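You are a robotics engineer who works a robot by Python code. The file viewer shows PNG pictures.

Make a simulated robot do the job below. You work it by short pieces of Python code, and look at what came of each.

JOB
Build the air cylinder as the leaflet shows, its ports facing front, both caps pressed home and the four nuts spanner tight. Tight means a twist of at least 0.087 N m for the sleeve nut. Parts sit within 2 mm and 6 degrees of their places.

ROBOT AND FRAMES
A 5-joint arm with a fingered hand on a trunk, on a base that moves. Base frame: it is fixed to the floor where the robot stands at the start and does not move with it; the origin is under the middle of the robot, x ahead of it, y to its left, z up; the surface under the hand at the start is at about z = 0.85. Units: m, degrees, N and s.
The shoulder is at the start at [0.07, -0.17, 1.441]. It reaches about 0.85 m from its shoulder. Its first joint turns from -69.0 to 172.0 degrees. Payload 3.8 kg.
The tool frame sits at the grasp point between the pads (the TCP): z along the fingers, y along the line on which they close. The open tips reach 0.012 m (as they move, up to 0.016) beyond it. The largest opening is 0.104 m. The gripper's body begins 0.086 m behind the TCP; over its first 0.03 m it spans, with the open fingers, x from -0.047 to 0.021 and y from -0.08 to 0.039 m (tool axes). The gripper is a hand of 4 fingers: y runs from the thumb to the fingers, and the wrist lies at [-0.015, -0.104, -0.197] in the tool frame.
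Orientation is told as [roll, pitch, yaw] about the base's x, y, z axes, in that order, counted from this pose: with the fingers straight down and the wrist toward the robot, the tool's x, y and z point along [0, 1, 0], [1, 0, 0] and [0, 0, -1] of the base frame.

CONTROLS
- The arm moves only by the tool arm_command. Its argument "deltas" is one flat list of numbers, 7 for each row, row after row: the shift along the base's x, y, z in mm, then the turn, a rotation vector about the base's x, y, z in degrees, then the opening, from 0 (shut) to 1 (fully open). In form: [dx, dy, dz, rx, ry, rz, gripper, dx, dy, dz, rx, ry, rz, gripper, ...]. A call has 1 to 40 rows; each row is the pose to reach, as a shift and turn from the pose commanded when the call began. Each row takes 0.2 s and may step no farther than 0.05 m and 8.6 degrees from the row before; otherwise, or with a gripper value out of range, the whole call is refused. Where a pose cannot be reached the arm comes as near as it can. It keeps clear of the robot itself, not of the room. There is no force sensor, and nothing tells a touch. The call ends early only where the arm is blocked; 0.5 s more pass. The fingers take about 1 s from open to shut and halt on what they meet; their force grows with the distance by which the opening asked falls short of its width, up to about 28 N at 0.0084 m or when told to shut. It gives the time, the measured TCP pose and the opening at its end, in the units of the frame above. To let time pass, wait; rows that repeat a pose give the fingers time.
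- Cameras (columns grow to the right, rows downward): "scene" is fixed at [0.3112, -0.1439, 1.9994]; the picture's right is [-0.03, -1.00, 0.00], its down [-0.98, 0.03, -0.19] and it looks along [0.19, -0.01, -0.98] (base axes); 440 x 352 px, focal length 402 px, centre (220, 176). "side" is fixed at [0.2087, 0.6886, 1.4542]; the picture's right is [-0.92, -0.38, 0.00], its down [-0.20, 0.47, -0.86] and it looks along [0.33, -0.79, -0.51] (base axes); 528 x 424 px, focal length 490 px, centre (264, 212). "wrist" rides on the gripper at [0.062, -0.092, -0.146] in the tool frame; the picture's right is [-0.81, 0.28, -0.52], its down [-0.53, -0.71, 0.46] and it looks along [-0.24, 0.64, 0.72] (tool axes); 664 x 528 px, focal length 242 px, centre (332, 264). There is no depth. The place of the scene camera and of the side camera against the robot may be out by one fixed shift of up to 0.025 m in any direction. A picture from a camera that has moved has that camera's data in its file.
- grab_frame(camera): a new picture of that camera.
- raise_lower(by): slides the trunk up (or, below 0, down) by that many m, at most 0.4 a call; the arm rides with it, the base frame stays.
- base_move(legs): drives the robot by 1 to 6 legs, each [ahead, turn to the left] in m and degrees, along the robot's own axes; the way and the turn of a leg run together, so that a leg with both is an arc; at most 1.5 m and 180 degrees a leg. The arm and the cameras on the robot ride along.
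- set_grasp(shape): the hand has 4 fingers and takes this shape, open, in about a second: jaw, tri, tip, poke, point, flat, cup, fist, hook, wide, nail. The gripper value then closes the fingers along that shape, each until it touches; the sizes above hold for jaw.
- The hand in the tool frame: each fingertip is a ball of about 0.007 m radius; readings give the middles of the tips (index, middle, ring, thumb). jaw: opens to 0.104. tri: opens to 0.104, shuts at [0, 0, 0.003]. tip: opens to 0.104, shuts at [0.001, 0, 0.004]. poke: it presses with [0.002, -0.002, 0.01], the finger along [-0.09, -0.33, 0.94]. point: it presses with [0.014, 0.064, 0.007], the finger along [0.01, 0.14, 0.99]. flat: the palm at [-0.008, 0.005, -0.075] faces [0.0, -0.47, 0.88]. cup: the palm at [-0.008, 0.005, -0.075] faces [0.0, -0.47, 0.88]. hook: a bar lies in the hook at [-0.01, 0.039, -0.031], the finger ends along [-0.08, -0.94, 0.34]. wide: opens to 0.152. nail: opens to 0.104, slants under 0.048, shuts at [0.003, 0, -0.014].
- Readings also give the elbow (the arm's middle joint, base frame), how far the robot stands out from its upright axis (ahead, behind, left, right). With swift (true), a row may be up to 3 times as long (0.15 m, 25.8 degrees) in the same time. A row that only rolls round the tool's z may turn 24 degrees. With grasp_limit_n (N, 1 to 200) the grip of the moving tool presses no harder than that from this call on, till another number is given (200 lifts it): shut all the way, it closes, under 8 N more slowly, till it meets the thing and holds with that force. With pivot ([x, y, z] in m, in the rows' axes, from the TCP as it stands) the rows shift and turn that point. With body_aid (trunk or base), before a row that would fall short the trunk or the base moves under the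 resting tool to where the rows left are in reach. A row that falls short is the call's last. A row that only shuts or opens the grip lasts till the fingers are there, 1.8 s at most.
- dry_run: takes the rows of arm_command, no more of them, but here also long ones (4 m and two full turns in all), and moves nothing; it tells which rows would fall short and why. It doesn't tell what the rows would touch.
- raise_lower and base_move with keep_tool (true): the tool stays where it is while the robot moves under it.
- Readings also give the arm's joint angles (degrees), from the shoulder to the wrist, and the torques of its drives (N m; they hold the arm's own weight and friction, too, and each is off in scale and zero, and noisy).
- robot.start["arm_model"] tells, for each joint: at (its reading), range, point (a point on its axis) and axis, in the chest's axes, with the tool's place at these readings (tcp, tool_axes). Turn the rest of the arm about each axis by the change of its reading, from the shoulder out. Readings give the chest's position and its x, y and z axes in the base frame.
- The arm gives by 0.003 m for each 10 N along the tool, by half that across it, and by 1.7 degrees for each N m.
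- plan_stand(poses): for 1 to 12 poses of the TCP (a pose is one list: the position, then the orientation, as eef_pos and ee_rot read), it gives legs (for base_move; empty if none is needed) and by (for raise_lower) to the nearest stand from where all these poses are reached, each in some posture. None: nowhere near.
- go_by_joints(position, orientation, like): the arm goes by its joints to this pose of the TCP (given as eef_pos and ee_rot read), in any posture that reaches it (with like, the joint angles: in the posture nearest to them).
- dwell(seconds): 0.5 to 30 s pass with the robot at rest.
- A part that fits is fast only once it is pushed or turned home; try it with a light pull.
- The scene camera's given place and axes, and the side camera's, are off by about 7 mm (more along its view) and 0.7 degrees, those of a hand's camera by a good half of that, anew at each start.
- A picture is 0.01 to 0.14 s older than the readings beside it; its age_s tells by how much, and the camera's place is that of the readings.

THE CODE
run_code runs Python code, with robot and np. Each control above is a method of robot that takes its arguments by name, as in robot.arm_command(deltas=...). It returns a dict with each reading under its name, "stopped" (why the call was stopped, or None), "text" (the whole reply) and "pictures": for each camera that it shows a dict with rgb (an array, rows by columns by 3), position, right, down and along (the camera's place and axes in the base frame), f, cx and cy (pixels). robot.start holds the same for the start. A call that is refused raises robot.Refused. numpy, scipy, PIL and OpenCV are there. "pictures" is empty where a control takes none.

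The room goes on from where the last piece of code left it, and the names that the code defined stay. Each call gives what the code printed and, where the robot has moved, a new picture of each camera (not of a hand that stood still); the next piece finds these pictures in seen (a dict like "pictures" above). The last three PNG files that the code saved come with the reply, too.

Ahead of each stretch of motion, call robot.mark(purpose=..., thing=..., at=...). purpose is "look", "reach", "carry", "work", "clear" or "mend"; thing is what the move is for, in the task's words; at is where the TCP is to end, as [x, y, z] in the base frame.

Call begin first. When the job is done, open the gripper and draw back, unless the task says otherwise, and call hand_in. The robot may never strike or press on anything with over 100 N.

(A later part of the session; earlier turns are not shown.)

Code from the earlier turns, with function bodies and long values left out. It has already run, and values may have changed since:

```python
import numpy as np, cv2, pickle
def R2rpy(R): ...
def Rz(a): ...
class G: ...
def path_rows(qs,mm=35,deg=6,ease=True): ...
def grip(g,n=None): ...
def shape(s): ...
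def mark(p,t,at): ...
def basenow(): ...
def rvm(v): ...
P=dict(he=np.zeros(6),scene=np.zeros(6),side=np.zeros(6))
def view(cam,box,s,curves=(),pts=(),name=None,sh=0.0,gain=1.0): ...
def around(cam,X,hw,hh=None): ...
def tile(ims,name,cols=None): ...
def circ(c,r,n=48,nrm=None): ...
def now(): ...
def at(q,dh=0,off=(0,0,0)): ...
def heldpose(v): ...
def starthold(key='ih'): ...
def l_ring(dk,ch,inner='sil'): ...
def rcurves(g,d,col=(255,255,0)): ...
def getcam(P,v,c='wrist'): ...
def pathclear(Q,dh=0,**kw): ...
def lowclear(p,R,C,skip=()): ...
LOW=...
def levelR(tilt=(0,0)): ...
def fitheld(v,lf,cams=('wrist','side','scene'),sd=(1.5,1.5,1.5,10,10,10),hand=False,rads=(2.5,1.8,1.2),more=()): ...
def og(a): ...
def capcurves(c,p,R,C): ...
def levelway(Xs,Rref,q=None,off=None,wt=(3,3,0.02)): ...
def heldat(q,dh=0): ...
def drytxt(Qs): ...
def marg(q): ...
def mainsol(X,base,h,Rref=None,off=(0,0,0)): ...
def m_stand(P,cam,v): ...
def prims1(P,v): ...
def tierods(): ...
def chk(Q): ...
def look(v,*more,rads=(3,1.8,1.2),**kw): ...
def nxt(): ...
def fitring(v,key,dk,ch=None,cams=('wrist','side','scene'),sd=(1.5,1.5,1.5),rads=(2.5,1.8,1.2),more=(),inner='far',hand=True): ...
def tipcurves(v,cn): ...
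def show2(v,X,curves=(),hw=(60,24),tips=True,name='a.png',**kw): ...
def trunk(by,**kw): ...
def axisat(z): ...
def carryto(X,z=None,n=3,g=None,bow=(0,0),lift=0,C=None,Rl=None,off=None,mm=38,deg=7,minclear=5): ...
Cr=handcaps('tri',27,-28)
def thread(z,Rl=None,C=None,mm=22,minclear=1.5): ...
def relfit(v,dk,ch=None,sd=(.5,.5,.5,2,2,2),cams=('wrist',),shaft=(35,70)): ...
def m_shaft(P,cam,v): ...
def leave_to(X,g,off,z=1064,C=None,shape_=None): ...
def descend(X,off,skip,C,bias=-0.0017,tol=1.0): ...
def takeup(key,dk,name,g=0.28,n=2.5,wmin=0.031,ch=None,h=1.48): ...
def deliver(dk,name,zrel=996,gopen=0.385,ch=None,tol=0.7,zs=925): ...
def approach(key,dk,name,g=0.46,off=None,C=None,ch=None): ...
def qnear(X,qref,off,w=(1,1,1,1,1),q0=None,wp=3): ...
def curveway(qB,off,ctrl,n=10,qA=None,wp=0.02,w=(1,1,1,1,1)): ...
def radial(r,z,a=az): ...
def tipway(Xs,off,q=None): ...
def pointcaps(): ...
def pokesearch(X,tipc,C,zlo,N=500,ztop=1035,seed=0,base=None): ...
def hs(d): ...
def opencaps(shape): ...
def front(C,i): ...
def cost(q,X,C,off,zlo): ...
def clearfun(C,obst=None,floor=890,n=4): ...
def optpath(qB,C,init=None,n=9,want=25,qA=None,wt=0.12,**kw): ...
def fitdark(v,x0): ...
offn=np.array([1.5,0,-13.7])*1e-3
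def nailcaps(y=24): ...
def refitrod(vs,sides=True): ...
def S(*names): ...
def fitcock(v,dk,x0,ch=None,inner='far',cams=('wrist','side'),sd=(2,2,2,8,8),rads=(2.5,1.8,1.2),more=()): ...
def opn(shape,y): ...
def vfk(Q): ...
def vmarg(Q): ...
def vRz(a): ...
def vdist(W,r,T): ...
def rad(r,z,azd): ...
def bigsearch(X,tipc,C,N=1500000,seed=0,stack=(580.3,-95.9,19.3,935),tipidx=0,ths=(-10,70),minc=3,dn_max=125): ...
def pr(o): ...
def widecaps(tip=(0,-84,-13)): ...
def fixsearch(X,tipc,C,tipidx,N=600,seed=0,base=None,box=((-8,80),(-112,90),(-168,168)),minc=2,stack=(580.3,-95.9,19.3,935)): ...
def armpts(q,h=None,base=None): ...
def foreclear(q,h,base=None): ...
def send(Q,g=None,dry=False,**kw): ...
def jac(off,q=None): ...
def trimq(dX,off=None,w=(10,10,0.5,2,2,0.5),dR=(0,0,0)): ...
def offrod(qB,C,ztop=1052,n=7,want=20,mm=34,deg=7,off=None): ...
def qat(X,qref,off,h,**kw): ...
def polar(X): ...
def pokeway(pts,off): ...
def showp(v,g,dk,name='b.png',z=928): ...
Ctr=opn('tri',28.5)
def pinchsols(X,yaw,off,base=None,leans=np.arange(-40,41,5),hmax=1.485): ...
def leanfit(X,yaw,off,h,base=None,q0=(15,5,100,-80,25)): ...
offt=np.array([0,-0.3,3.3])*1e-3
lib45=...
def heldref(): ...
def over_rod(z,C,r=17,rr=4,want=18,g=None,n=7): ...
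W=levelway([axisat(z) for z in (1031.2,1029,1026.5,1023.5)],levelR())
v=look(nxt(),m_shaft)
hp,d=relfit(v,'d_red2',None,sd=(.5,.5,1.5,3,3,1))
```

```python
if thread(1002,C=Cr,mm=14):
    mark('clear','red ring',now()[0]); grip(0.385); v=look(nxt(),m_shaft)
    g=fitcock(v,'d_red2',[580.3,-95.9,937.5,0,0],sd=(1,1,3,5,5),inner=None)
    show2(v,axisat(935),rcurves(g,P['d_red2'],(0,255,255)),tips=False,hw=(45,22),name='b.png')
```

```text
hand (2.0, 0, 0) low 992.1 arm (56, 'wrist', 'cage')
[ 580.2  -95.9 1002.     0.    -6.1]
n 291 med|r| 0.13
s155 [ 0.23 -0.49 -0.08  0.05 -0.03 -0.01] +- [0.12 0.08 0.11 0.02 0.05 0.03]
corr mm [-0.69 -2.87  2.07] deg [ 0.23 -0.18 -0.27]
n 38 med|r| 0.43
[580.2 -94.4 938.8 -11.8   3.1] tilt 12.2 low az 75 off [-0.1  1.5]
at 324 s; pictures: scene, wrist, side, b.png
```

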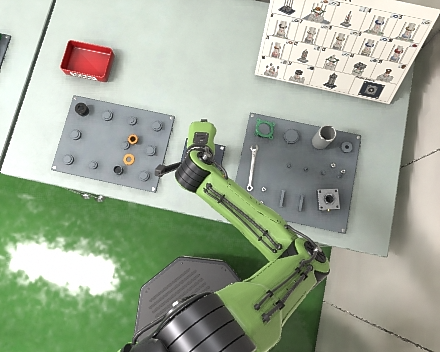

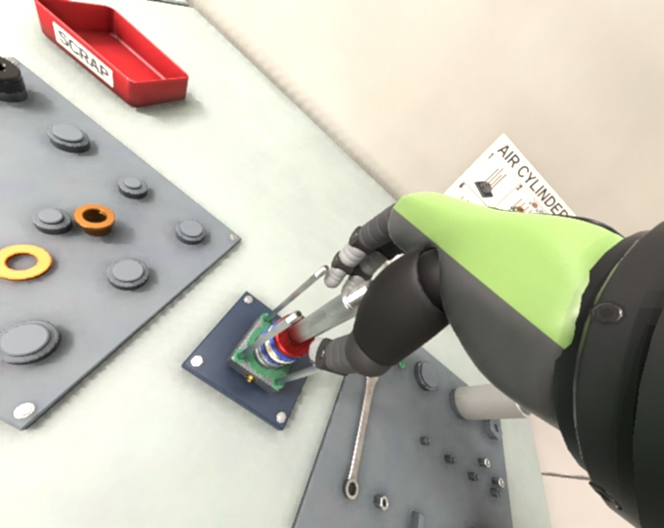

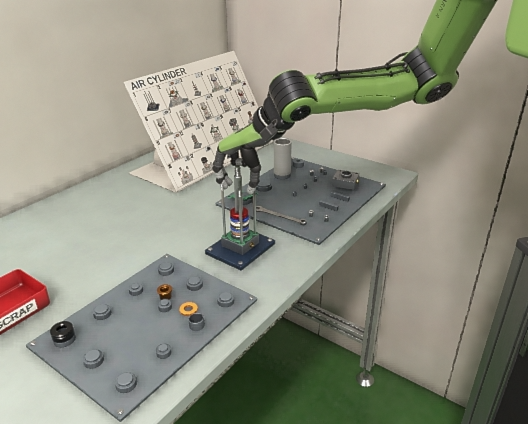

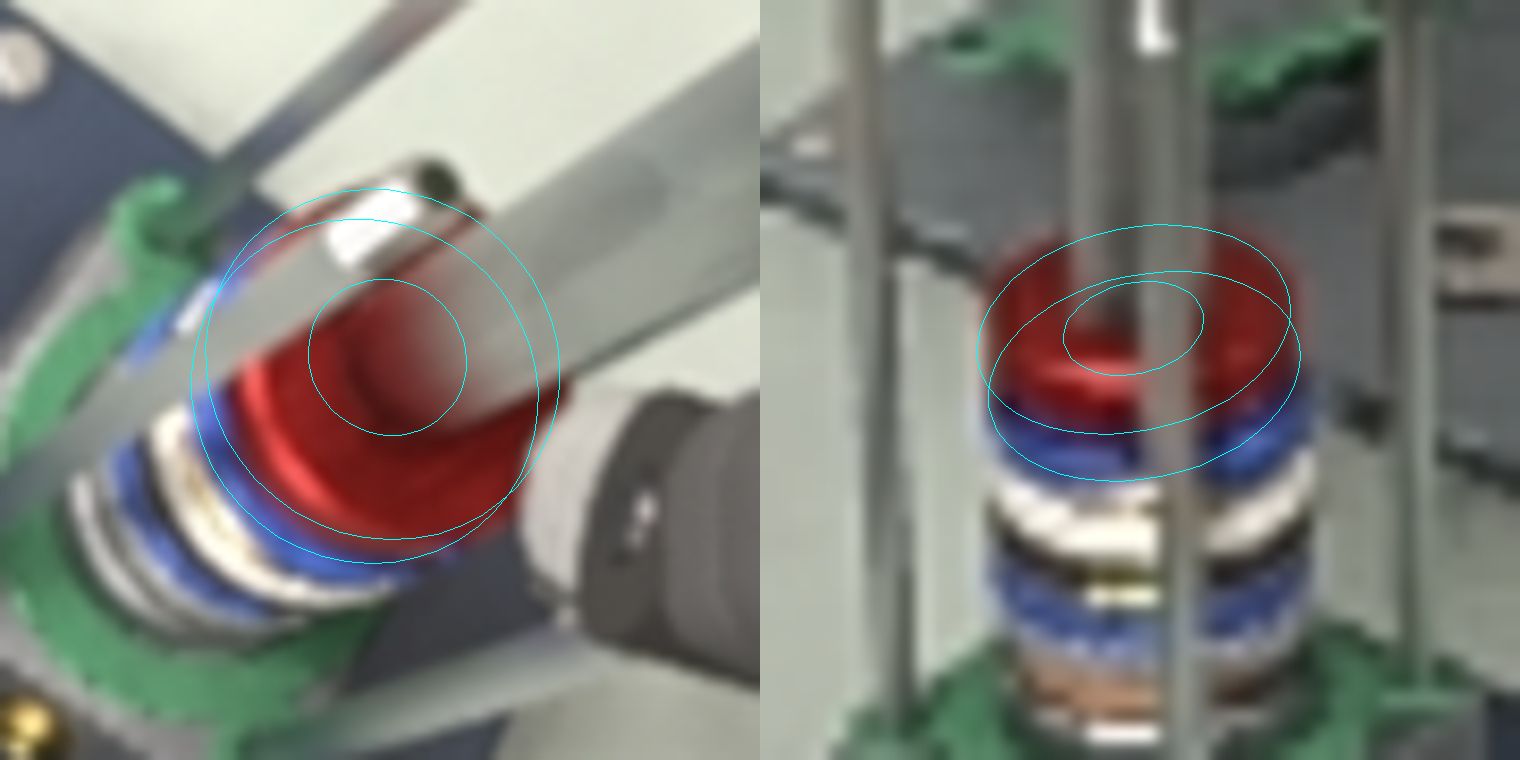

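```python
S('chan','find_edges')
for z0 in (941,943):
    g=fitcock(G.v,'d_red2',[580.3,-95.9,z0,0,0],sd=(.5,.5,3,2,2),inner=None,rads=(2,1.5,1.0))
c=getcam(P,G.v,'side'); cv=[(circ(axisat(z)*1e-3,0.0193)[:],col) for z,col in ((933.5,(0,255,0)),)]
tile([view(c,around(c,axisat(930)*1e-3,22),17,sh=0.7,gain=1.4),view(c,around(c,axisat(930)*1e-3,22),17,curves=cv+rcurves(g,P['d_red2'],(0,255,255)),gain=1.4)],'a.png')
```

```text
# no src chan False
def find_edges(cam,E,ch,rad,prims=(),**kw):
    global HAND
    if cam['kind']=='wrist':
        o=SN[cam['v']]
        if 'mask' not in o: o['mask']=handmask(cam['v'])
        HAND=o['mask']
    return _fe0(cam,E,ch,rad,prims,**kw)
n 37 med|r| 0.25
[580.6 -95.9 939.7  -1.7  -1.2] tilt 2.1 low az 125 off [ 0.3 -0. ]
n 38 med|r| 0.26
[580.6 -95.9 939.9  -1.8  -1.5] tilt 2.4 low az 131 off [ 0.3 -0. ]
at 324 s; pictures: a.png
```

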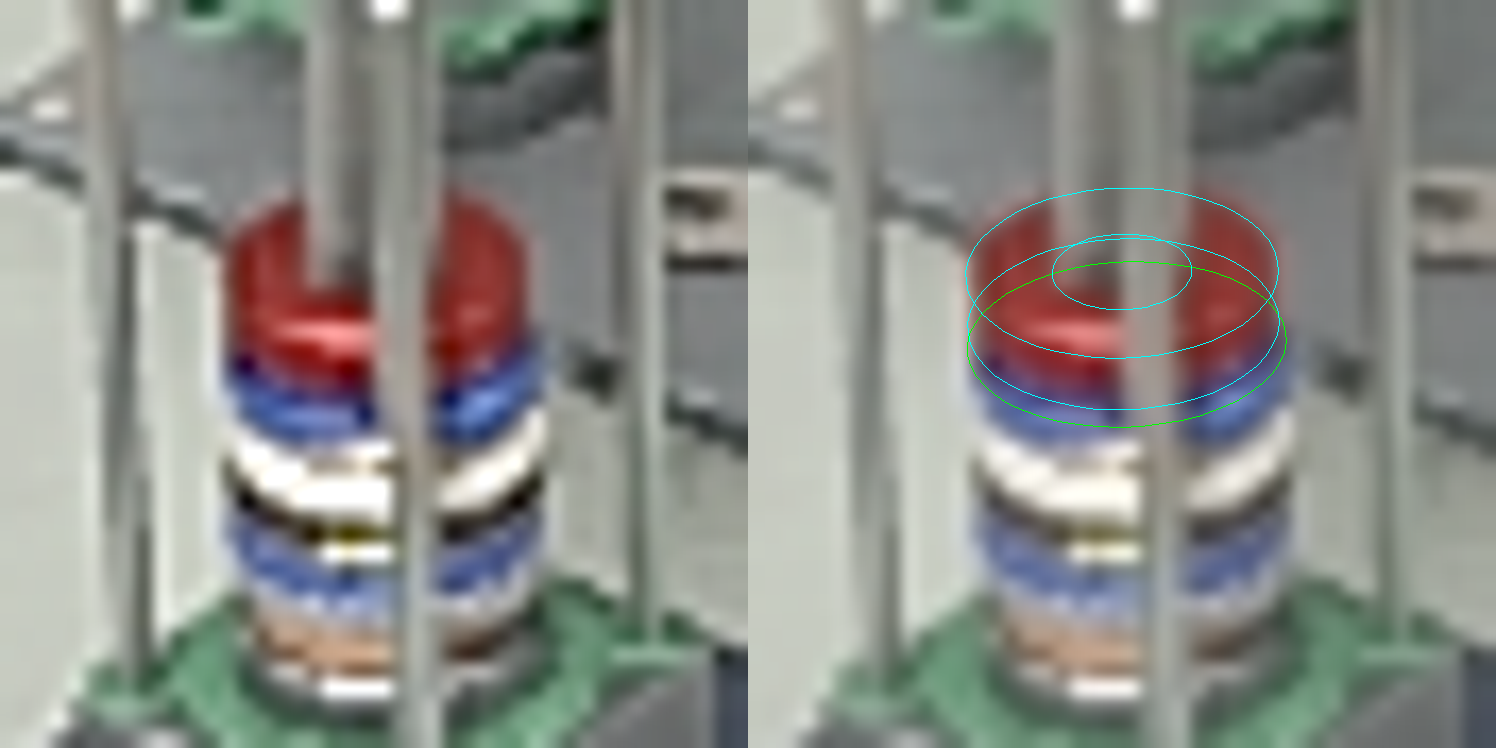

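```python
LOW['red']=(700.3,111.7,12,871); LOW['brassB']=(586.6,298.6,15.5,872); LOW.pop('blueT',None)
print(P['d_org'],P['d_orgT'],P['d_orgL'])
Xo=np.array([582.3,120.5,865.4]); Cno=nailcaps(28.5)
for yaw in (-35,-25,-15,-5,35,42,48,55,62,70,78):
    for h in (1.33,):
        r=leanfit(Xo,yaw,offn,h,q0=(10,5,95,-65,20-0.8*(yaw-30)))
        if r: q,l,p,R=r; print(yaw,h,'lean %.1f'%l,q.round(0),'m%.0f'%marg(q),lowclear(p,R,Cno,skip=('ltray','table','orgT')),lowclear(p,R,Cno[3:9],skip=tuple(LOW))[0])
```

```text
[16.   8.3  3.6] [15.9682  7.6447  1.4   ] [13.5233  5.824   4.8529]
-15 1.33 lean 58.6 [ -8.  10.  94. -21.  81.] m20 [(-9.0, 'blueP', 8), (-9.0, 'bush', 2)] (-9.0, 'ltray', 5)
-5 1.33 lean 29.1 [ -0.   9. 101. -56.  56.] m19 [(-8.0, 'bush', 1), (-8.0, 'postC', 1)] (-0.6, 'ltray', 5)
35 1.33 lean -5.8 [  8.   7.  98. -69.   1.] m16 [(-4.3, 'postA', 10), (-1.0, 'bush', 8)] (9.2, 'ltray', 1)
42 1.33 lean -10.6 [  7.   6.  99. -68.  -7.] m16 [(-5.3, 'postA', 10), (1.0, 'postC', 5)] (10.0, 'ltray', 1)
48 1.33 lean -14.9 [  7.   6.  99. -67. -15.] m15 [(-4.4, 'postA', 10), (3.0, 'postC', 5)] (10.5, 'ltray', 1)
55 1.33 lean -20.2 [  6.   5. 100. -64. -24.] m15 [(-1.6, 'postA', 10), (6.4, 'postC', 5)] (11.2, 'ltray', 1)
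62 1.33 lean -26.3 [  4.   5. 100. -60. -32.] m14 [(1.7, 'postA', 10), (10.7, 'postC', 5)] (11.8, 'ltray', 1)
70 1.33 lean -34.7 [  2.   4. 101. -54. -43.] m14 [(5.2, 'postA', 10), (16.3, 'postC', 4)] (12.3, 'ltray', 1)
78 1.33 lean -45.8 [ -2.   4. 101. -43. -55.] m13 [(6.6, 'postA', 10), (6.8, 'cup', 2)] (12.6, 'ltray', 1)
at 324 s; pictures: none, as the robot has not moved
```

```python
Cno=nailcaps(26)
for yaw in (40,44,48,52,56,60):
    r=leanfit(Xo+1.5*np.array([np.cos(np.radians(yaw)),np.sin(np.radians(yaw)),0]),yaw,offn,1.33,q0=(10,5,95,-65,20-0.8*(yaw-30)))
    if r: q,l,p,R=r; print(yaw,'lean %.1f'%l,q.round(0),'m%.0f'%marg(q),lowclear(p,R,Cno,skip=('ltray','table','orgT')),lowclear(p,R,Cno,skip=('ltray','table','orgT','postA','postC')))
c=getcam(P,'s149','wrist'); c2=getcam(P,G.v,'side'); c3=getcam(P,G.v,'wrist')
cv=[(circ(np.array([*LOW[k][:2],868.7])*1e-3,LOW[k][2]*1e-3),(255,0,0)) for k in ('postA','postC','blueP')]+rcurves(np.array([582.3,120.5,860.7]),P['d_org'],(0,255,255))
tile([view(c2,around(c2,np.array([0.57,0.1,0.865]),45),8.4,curves=cv),view(c3,(0,190,190,380),4,curves=cv)],'a.png')
```

```text
40 lean -9.2 [  8.   6.  98. -69.  -5.] m16 [(-1.3, 'postA', 10), (0.4, 'postC', 5)] [(1.2, 'bush', 8), (24.2, 'cup', 9)]
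44 lean -11.9 [  7.   6.  98. -68. -10.] m15 [(-1.2, 'postA', 10), (1.3, 'postC', 5)] [(3.9, 'bush', 8), (25.7, 'cup', 9)]
48 lean -14.8 [  7.   6.  99. -67. -15.] m15 [(-0.6, 'postA', 10), (2.7, 'postC', 5)] [(7.0, 'bush', 8), (27.3, 'cup', 9)]
52 lean -17.8 [  7.   5.  99. -65. -20.] m15 [(0.5, 'postA', 10), (4.6, 'postC', 5)] [(10.5, 'bush', 8), (28.0, 'cup', 3)]
56 lean -21.0 [  6.   5.  99. -64. -25.] m15 [(2.0, 'postA', 10), (6.8, 'postC', 5)] [(14.1, 'bush', 8), (26.8, 'cup', 3)]
60 lean -24.4 [  5.   5. 100. -62. -30.] m14 [(3.4, 'postA', 10), (9.4, 'postC', 5)] [(17.3, 'bush', 7), (25.4, 'cup', 3)]
at 324 s; pictures: a.png
```

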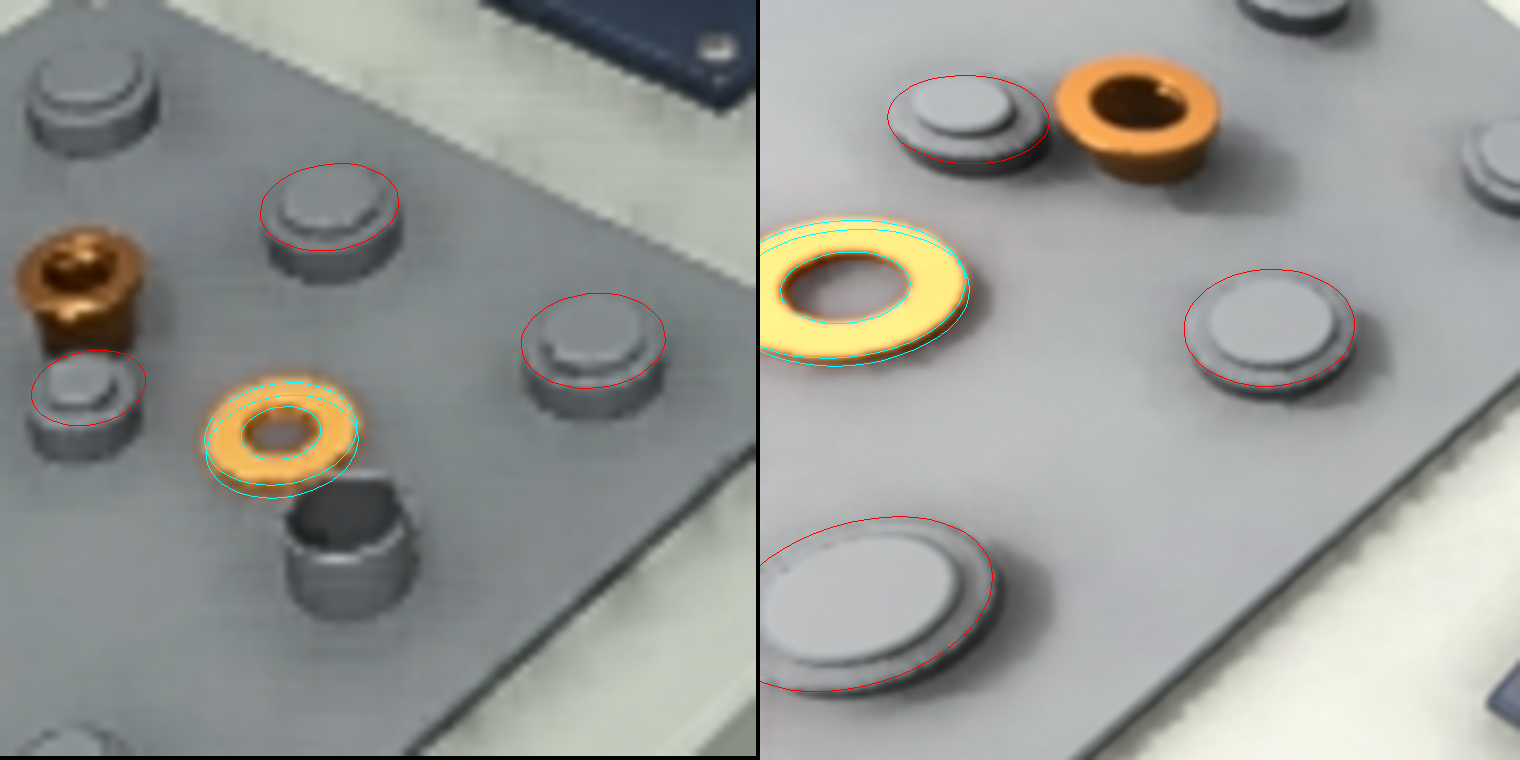

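```python
G.dp0=np.array([-0.6,-2.6,2.3]); u=np.array([np.cos(np.radians(54)),np.sin(np.radians(54)),0])
offc=np.array([2.5,-1,-9.3])*1e-3; Xc=np.array([582.3,120.5,860.9])+1.0*u
hb=1.34; qF,l,p,R=leanfit(Xc-G.dp0,54,offc,hb,q0=(6,5,99,-64,-22)); print(qF,l,(p+R@offn)*1e3+G.dp0)
qB,l,p,R=leanfit(Xc-G.dp0+[0,0,25],54,offc,hb,q0=qF)
Q,hc_,ac_=offrod(qB,Ctr); print((np.array([at(q,0,offt) for q in Q])*1e3).round(0)[::2])
if hc_>1 and ac_>10 and chk(Q):
    mark('reach','orange bumper',Xc*1e-3); send(Q); shape('nail'); G.skip=('orgT',); v=look(nxt()); P['c_orgT']=np.array([582.3,120.5,860.8])
    fitring(v,'c_orgT','d_org',None,cams=('wrist','side'),sd=(1,1,.5)); show2(v,P['c_orgT'],rcurves(P['c_orgT'],P['d_org'],(0,255,255)),tips=False); print(at(G.q,0,offc)*1e3)
```

```text
[  6.3944   4.8897  96.598  -62.315  -22.2574] -18.955972356203507 [583.0844 122.4022 865.3862]
hand (3.9, 0, 0) low 1002.5 arm (69, 'wrist', 'cage')
rows 14 marg 15
[[ 580.  -97. 1013.]
 [ 587.  -81. 1055.]
 [ 589.  -48. 1044.]
 [ 585.  -18. 1023.]
 [ 584.   23. 1014.]
 [ 586.   67. 1012.]
 [ 588.  109. 1014.]]
n 164 med|r| 0.07
s156 [ 0.8  -0.88  0.38 -0.   -0.05 -0.01] +- [0.18 0.23 0.19 0.06 0.06 0.03]
corr mm [-0.47 -2.96  1.46] deg [ 0.1  -0.21 -0.16]
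n 84 med|r| 0.17
c_orgT [582.51 120.49 861.59] +- [0.18 0.12 0.27]
[ 583.0002  120.9675 1025.0495]
at 329 s; pictures: scene, wrist, side, a.png
```

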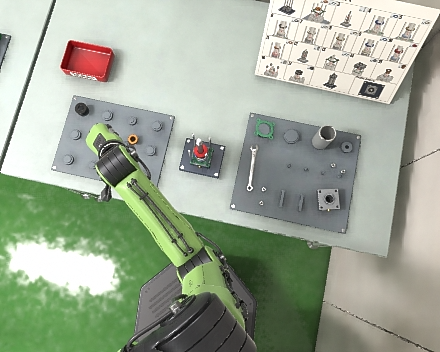

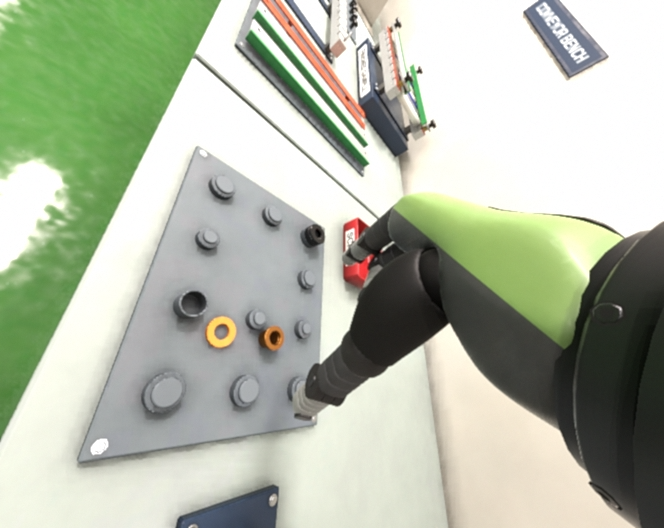

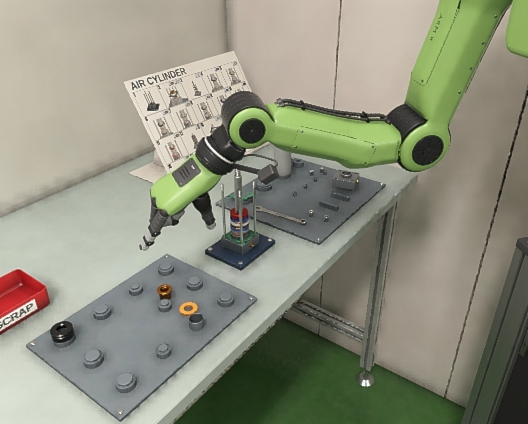

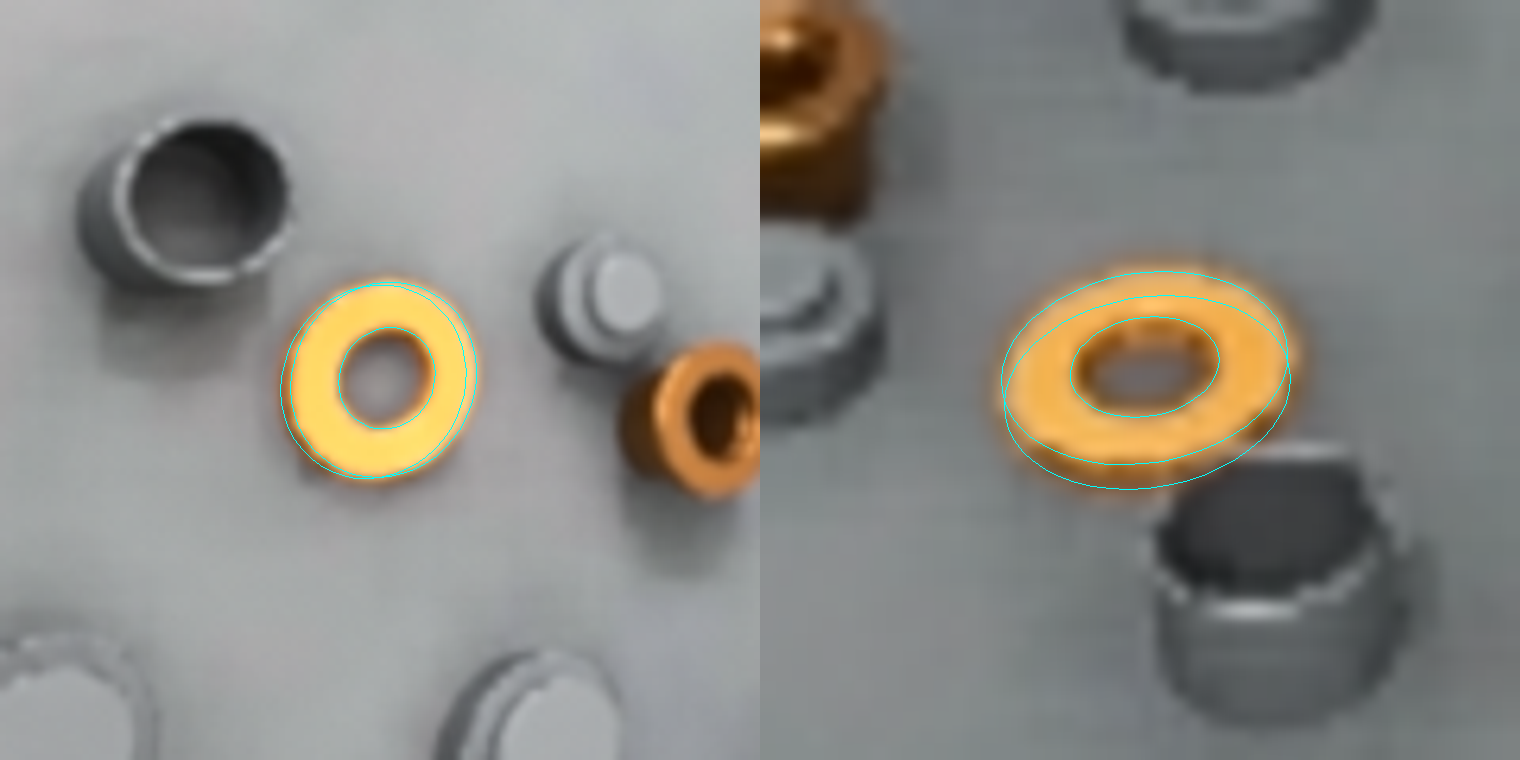

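```python
Q=np.linspace(G.q,qF,4)[1:]; send(Q,0.385)
trunk((882-at(G.q,0,offn)[2]*1e3)*1e-3-0.001); v=look(nxt()); fitring(v,'c_orgT','d_org',None,cams=('wrist','side'),sd=(.5,.5,.3)); print(at(G.q,0,offc)*1e3,at(G.q,0,offn)*1e3,G.tips*1e3)
p,R=now(); dh=(865.5-at(G.q,0,offn)[2]*1e3)*1e-3; Cno=nailcaps(27); print(lowclear(p+[0,0,dh],R,Cno,skip=('ltray','table','orgT')))
ims=[]
for cn,hw in (('wrist',100),('side',45)):
    c=getcam(P,v,cn); ims.append(view(c,around(c,np.array([0.57,0.11,0.875]),hw),380/hw,curves=capcurves(c,p,R,Cno[:3]+Cno[9:11])+cv[:3]+rcurves(P['c_orgT'],P['d_org'],(0,255,255))))
tile(ims,'a.png')
```

```text
n 122 med|r| 0.05
s157 [ 0.89 -1.55 -0.88 -0.04  0.05  0.03] +- [0.06 0.16 0.18 0.05 0.06 0.03]
corr mm [-0.46 -3.08  2.65] deg [ 0.1  -0.2  -0.01]
n 75 med|r| 0.15
c_orgT [582.03 119.89 861.19] +- [0.19 0.1  0.18]
[582.9911 120.8493 877.6985] [583.1725 121.9343 882.1874] [[  1.2  28.  -13.8]
 [ -9.1  -3.  -47.5]
 [-24.9  -7.3 -56.1]
 [  1.1 -27.9 -15.4]]
[(0.4, 'postA', 10), (5.8, 'postC', 5)]
at 332 s; pictures: scene, wrist, side, a.png
```

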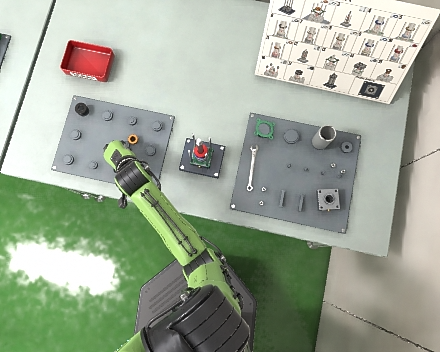

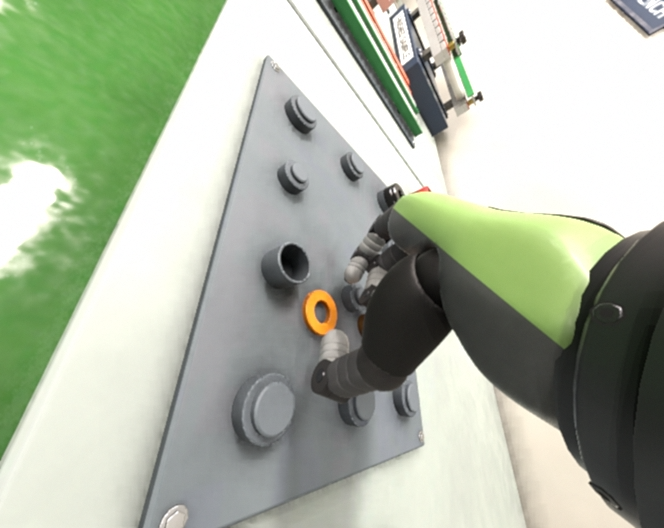

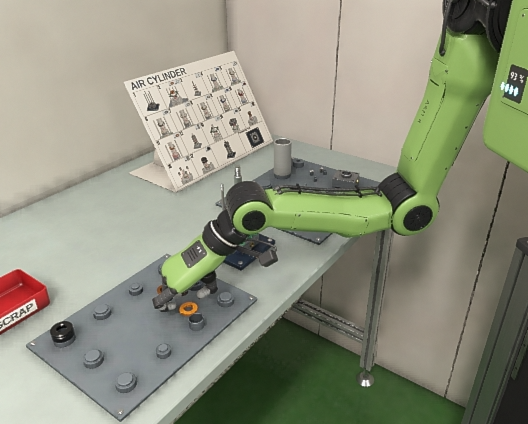

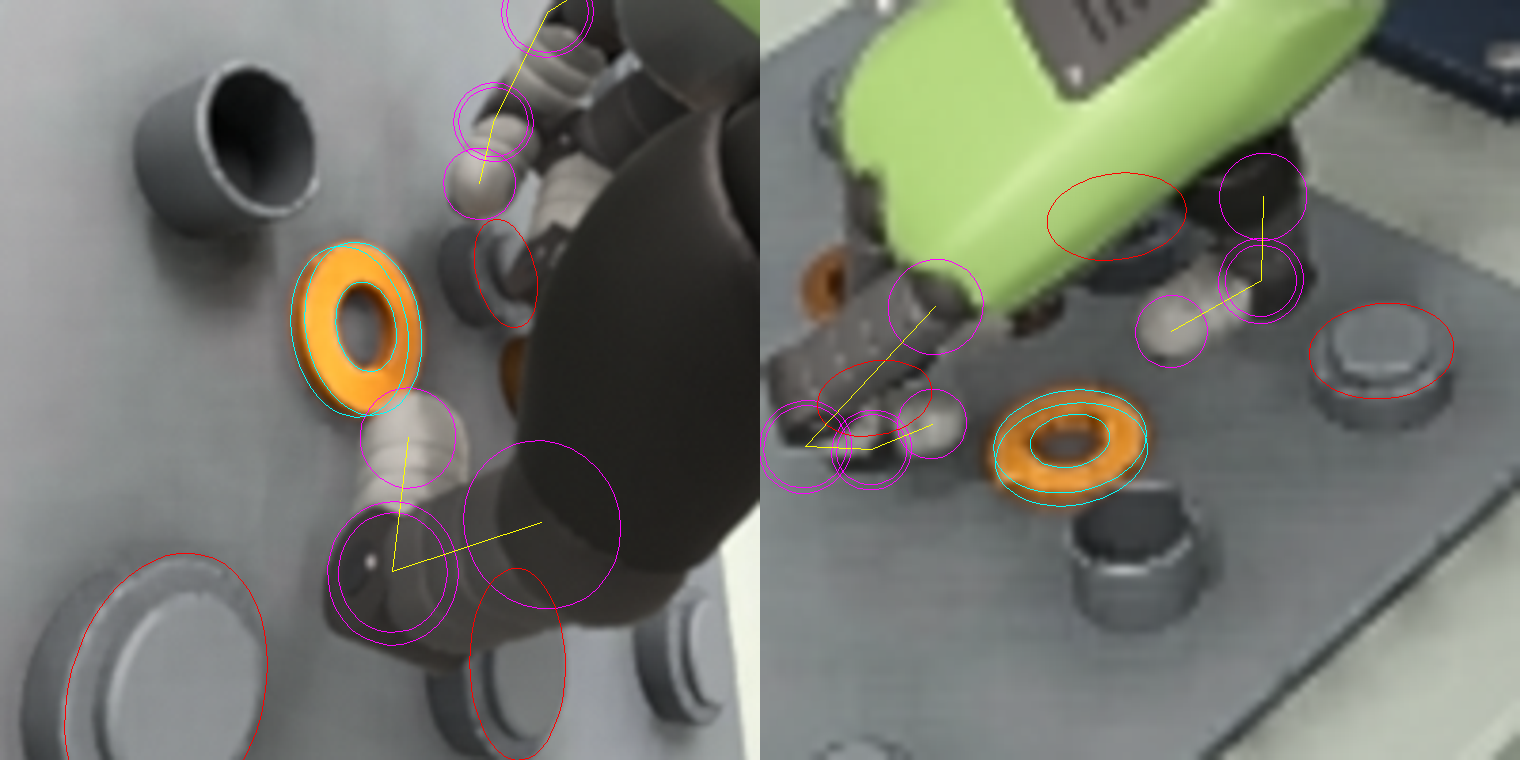

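```python
trunk((865.4-at(G.q,0,offn)[2]*1e3)*1e-3); v=look(nxt()); print(G.tips*1e3,at(G.q,0,offn)*1e3)
grip(0.0,5); v1=look(nxt()); print(G.tips*1e3,G.w)
show2(v,P['c_orgT'],(),tips=False,hw=(70,30),name='b.png')
if G.w>0.022:
    mark('carry','orange bumper',[0.58,-0.096,1.017]); trunk(0.025); v=look(nxt()); print(G.tips*1e3,G.w)
    G.ho=np.array([2.5,-1.5,-8.5])*1e-3; G.hR=np.diag([1.,-1,-1]); starthold()
    fitheld(v,l_ring('d_org',None,'far'),cams=('wrist','side'),sd=(1.5,1.5,1.5,6,6,6)); G.vup=v
    hp=heldpose(v); show2(v,hp,rcurves(hp,P['d_org'],(0,255,255)),tips=False)
```

```text
n 92 med|r| 0.06
s158 [ 1.01 -0.12 -0.82 -0.12  0.02  0.06] +- [0.1  0.24 0.18 0.05 0.06 0.04]
corr mm [-0.42 -1.8   2.21] deg [ 0.09 -0.24 -0.03]
[[  1.4  27.7 -13.9]
 [ -9.1  -3.  -47.5]
 [-24.9  -7.3 -56.1]
 [  1.1 -27.9 -15.4]] [583.1957 123.2284 864.9571]
n 120 med|r| 0.06
s159 [ 0.25 -0.83 -0.52 -0.02  0.02  0.08] +- [0.07 0.16 0.17 0.05 0.06 0.03]
corr mm [-1.74 -3.42  2.93] deg [ 0.13 -0.17 -0.01]
[[  2.7  20.5 -13.6]
 [ -9.8  -4.3 -52.2]
 [-24.8  -7.2 -59.9]
 [  1.4 -21.9 -15.4]] 0.0268
n 124 med|r| 0.05
s160 [ 0.09 -1.11  0.02  0.    0.05  0.04] +- [0.05 0.16 0.18 0.05 0.06 0.03]
corr mm [-1.35 -3.38  1.02] deg [ 0.09 -0.1   0.02]
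[[  1.6  20.2 -13.2]
 [ -9.1  -2.6 -53.7]
 [-25.3  -6.6 -60.7]
 [  1.4 -21.9 -15.4]] 0.026
n 74 med|r| 0.39
ih [ 1.39 -1.94 -9.47  2.3  11.89  0.86] +- [0.18 0.18 0.28 1.   1.17 5.8 ] pose [582.4 119.2 884.8 142.8  -5.8  -4.5]
at 335 s; pictures: scene, wrist, side, b.png, a.png
```

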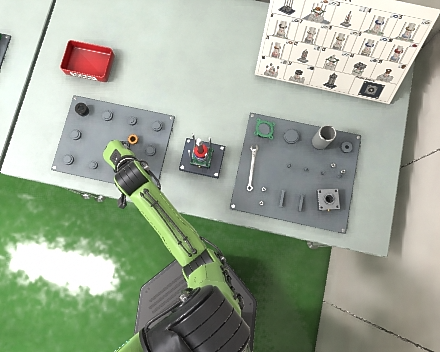

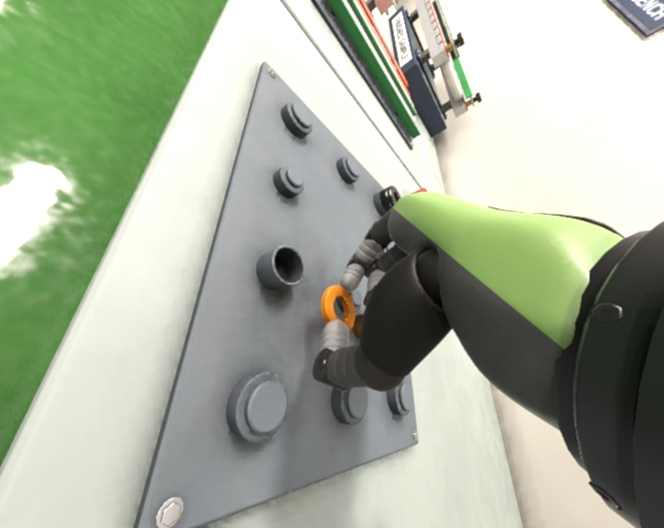

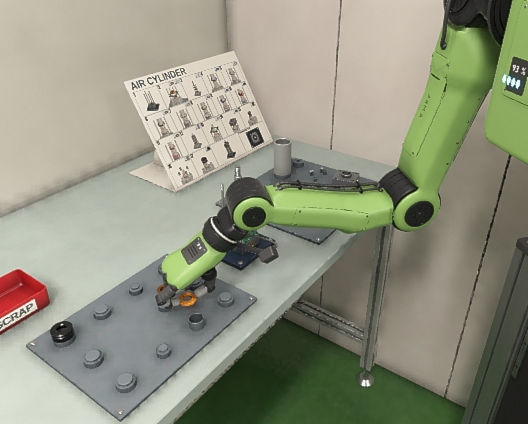

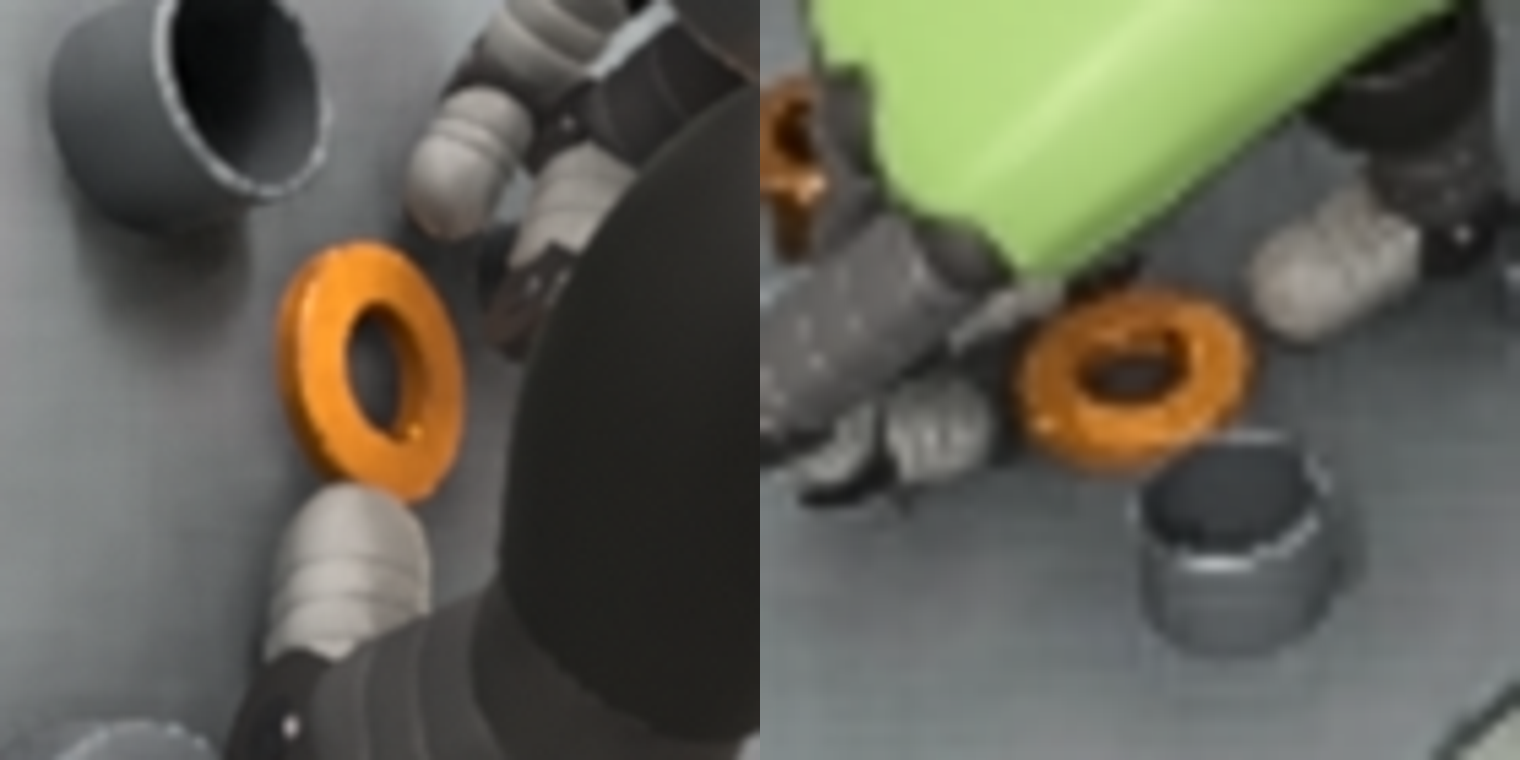

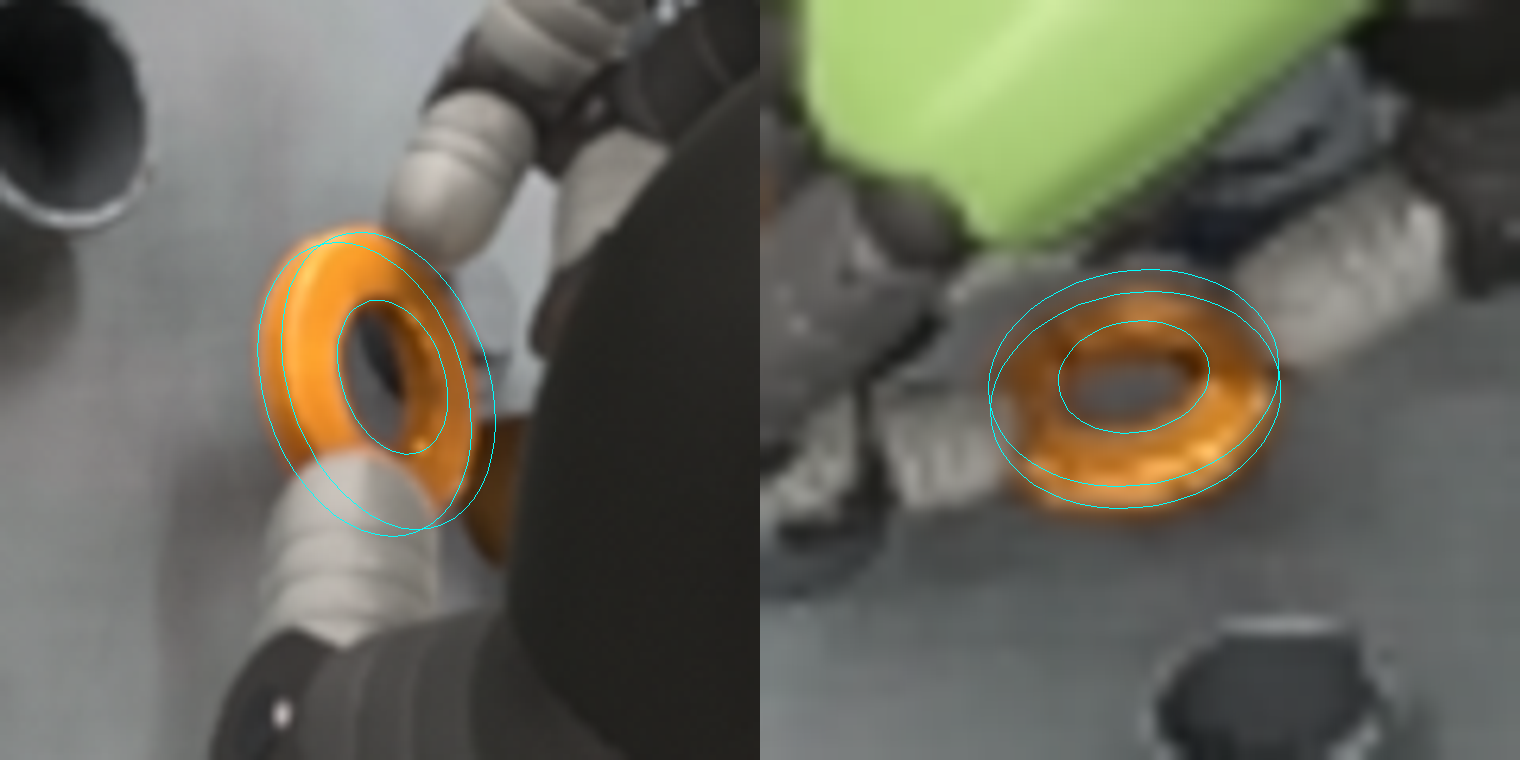

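```python
G.left.discard('orgT'); G.skip=(); P['d_org2']=np.array([16.3,8.4,3.8])
G.ho=np.array([2.0,-1.5,-8.5])*1e-3; G.hR=rvm(np.array([0,21.,0]))@np.diag([1.,-1,-1]); starthold()
fitheld(v,l_ring('d_org2',None,'far'),cams=('wrist','side'),sd=(1.5,1.5,1.5,4,4,4))
trunk(1.48-G.hc); v=look(nxt()); print(G.tips*1e3,G.w)
fitheld(v,l_ring('d_org2',None,'far'),cams=('wrist','side'),sd=(1.,1.,1.,4,4,4)); G.vup=v
hp=heldpose(v); show2(v,hp,rcurves(hp,P['d_org2'],(0,255,255)),tips=False); print(G.hR[:,2])
```

```text
n 81 med|r| 0.19
ih [ 1.66 -1.51 -8.03  0.99 -0.89 -0.4 ] +- [0.15 0.17 0.27 1.56 0.51 3.75] pose [582.8 119.4 883.4 144.1  -0.1   1.5]
n 153 med|r| 0.09
s161 [ 0.52 -0.86 -0.46 -0.03  0.03  0.08] +- [0.15 0.2  0.18 0.05 0.07 0.03]
corr mm [-0.79 -3.01  0.38] deg [ 0.04 -0.1   0.  ]
[[  1.6  20.2 -13.2]
 [ -9.1  -2.6 -53.7]
 [-25.3  -6.6 -60.7]
 [  1.4 -21.9 -15.4]] 0.026
n 82 med|r| 0.21
ih [ 1.76 -1.54 -7.91  1.69 -0.08  0.71] +- [0.15 0.17 0.25 1.5  0.51 3.69] pose [583.3 119.8 997.9 142.8   0.1   2.3]
[-0.3572  0.0231 -0.9338]
at 337 s; pictures: scene, wrist, side, a.png
```

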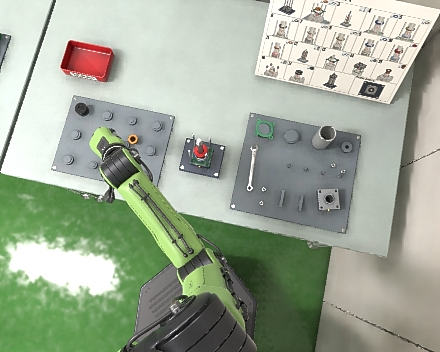

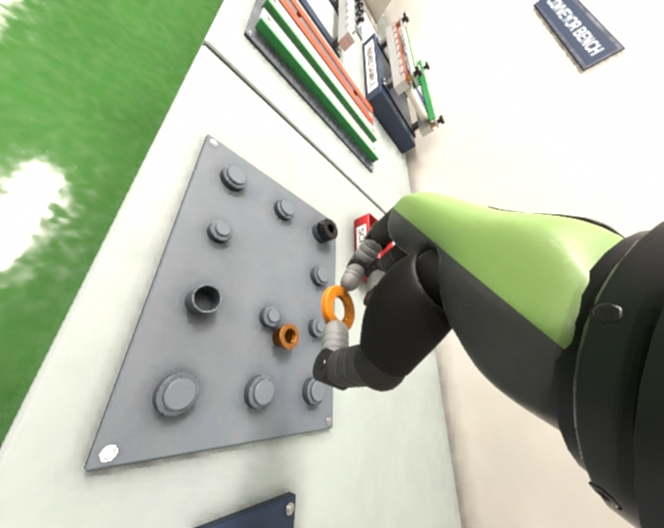

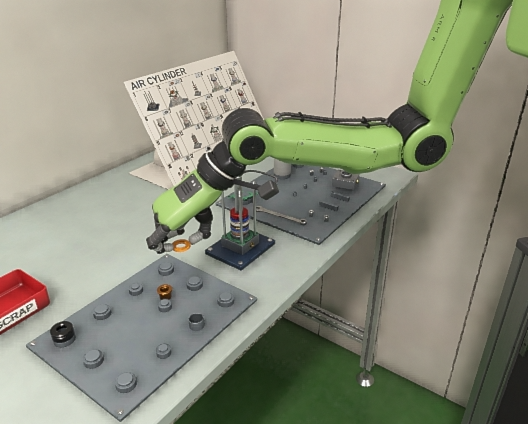

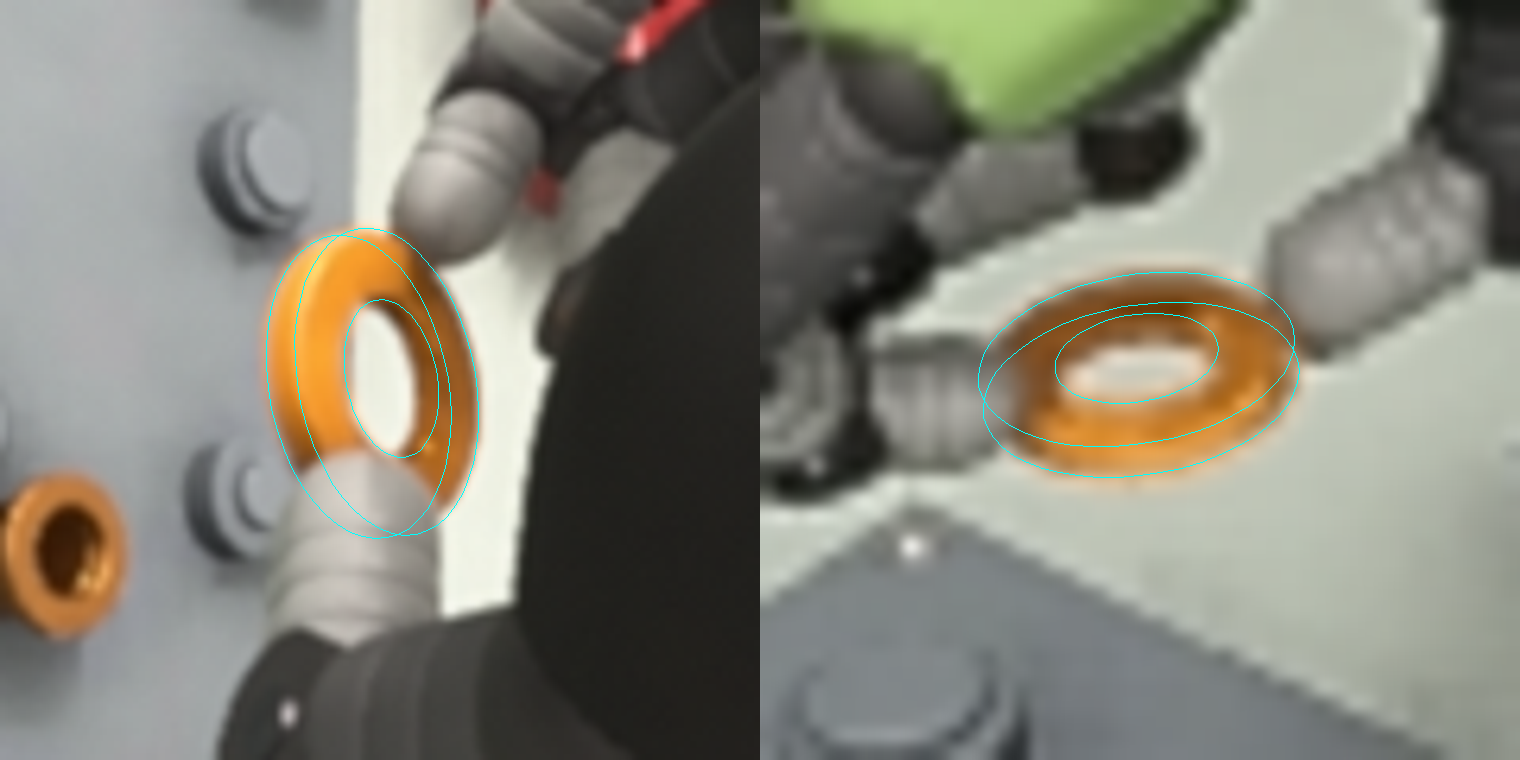

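```python
Cnl=nailcaps(21); Cnl[3:6]=[(np.array(a,float),np.array(b,float),r) for a,b,r in (((-9,-4,-54),(-9,-1,-34),7),((-9,-1,-34),(-10,24,-29),7.5),((-10,24,-29),(-11,33,-76),9))]
print(mainsol(axisat(1057),basenow(),G.hc,Rref=heldref(),off=G.ho),mainsol(axisat(1025),basenow(),G.hc,Rref=heldref(),off=G.ho))
if over_rod(1057,Cnl,r=14,rr=3):
    v=look(nxt(),m_shaft); fitheld(v,l_ring('d_org2',None,'far'),cams=('wrist','side'),sd=(.7,.7,.7,3,3,3),more=[(G.vup,'wrist'),(G.vup,'side')]); hp=heldpose(v)
    refitrod([v]); print(hp[:2]-axisat(hp[2])[:2])
    show2(v,hp-[0,0,15,0,0,0],rcurves(hp,P['d_org2'],(0,255,255))+[(circ(axisat(1046.3)*1e-3,0.0058),(255,255,0))],tips=False,hw=(70,30),name='b.png')
```

```text
(np.float64(20.909020841509488), array([-13.9243,  37.1795, 119.9563, -77.3108,  27.7927])) (np.float64(26.18172723768897), array([-16.1065,  35.7401, 115.1239, -67.6958,  23.8306]))
hand (4.8, 5, 18) low 996.7 arm (100, 'wrist', 'cage')
[ 580.   -95.8 1057.     0.    21.1] 9 marg 16
NOT MOVED
at 337 s; pictures: none, as the robot has not moved
```

```python
if over_rod(1060,Cnl,r=14,rr=3,n=9):
    v=look(nxt(),m_shaft); fitheld(v,l_ring('d_org2',None,'far'),cams=('wrist','side'),sd=(.7,.7,.7,3,3,3),more=[(G.vup,'wrist'),(G.vup,'side')]); hp=heldpose(v)
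    refitrod([v]); print(hp[:2]-axisat(hp[2])[:2])
    show2(v,hp-[0,0,15,0,0,0],rcurves(hp,P['d_org2'],(0,255,255))+[(circ(axisat(1046.3)*1e-3,0.0058),(255,255,0))],tips=False,hw=(70,30),name='b.png')
```

```text
hand (7.6, 5, 18) low 996.2 arm (103, 'wrist', 'cage')
[ 580.   -95.8 1060.     0.    20.6] 9 marg 16
n 285 med|r| 0.09
s162 [-0.22 -0.65  0.37  0.1  -0.03  0.05] +- [0.19 0.11 0.14 0.03 0.05 0.03]
corr mm [-0.45 -2.75  1.96] deg [ 0.08 -0.22  0.01]
n 161 med|r| 0.27
ih [ 1.44 -1.42 -7.41  1.23 -0.05  0.32] +- [0.12 0.14 0.21 1.16 0.38 2.79] pose [ 580.8  -97.3 1060.   110.     0.1   -0.3]
n 81 med|r| 0.17
rod [580.35 -95.92 907.27  -0.03  -0.12] at 1040 [ 580.08  -95.84 1040.  ] at 933 [580.3 -95.9 933. ]
[ 0.7166 -1.465 ]
at 339 s; pictures: scene, wrist, side, b.png
```

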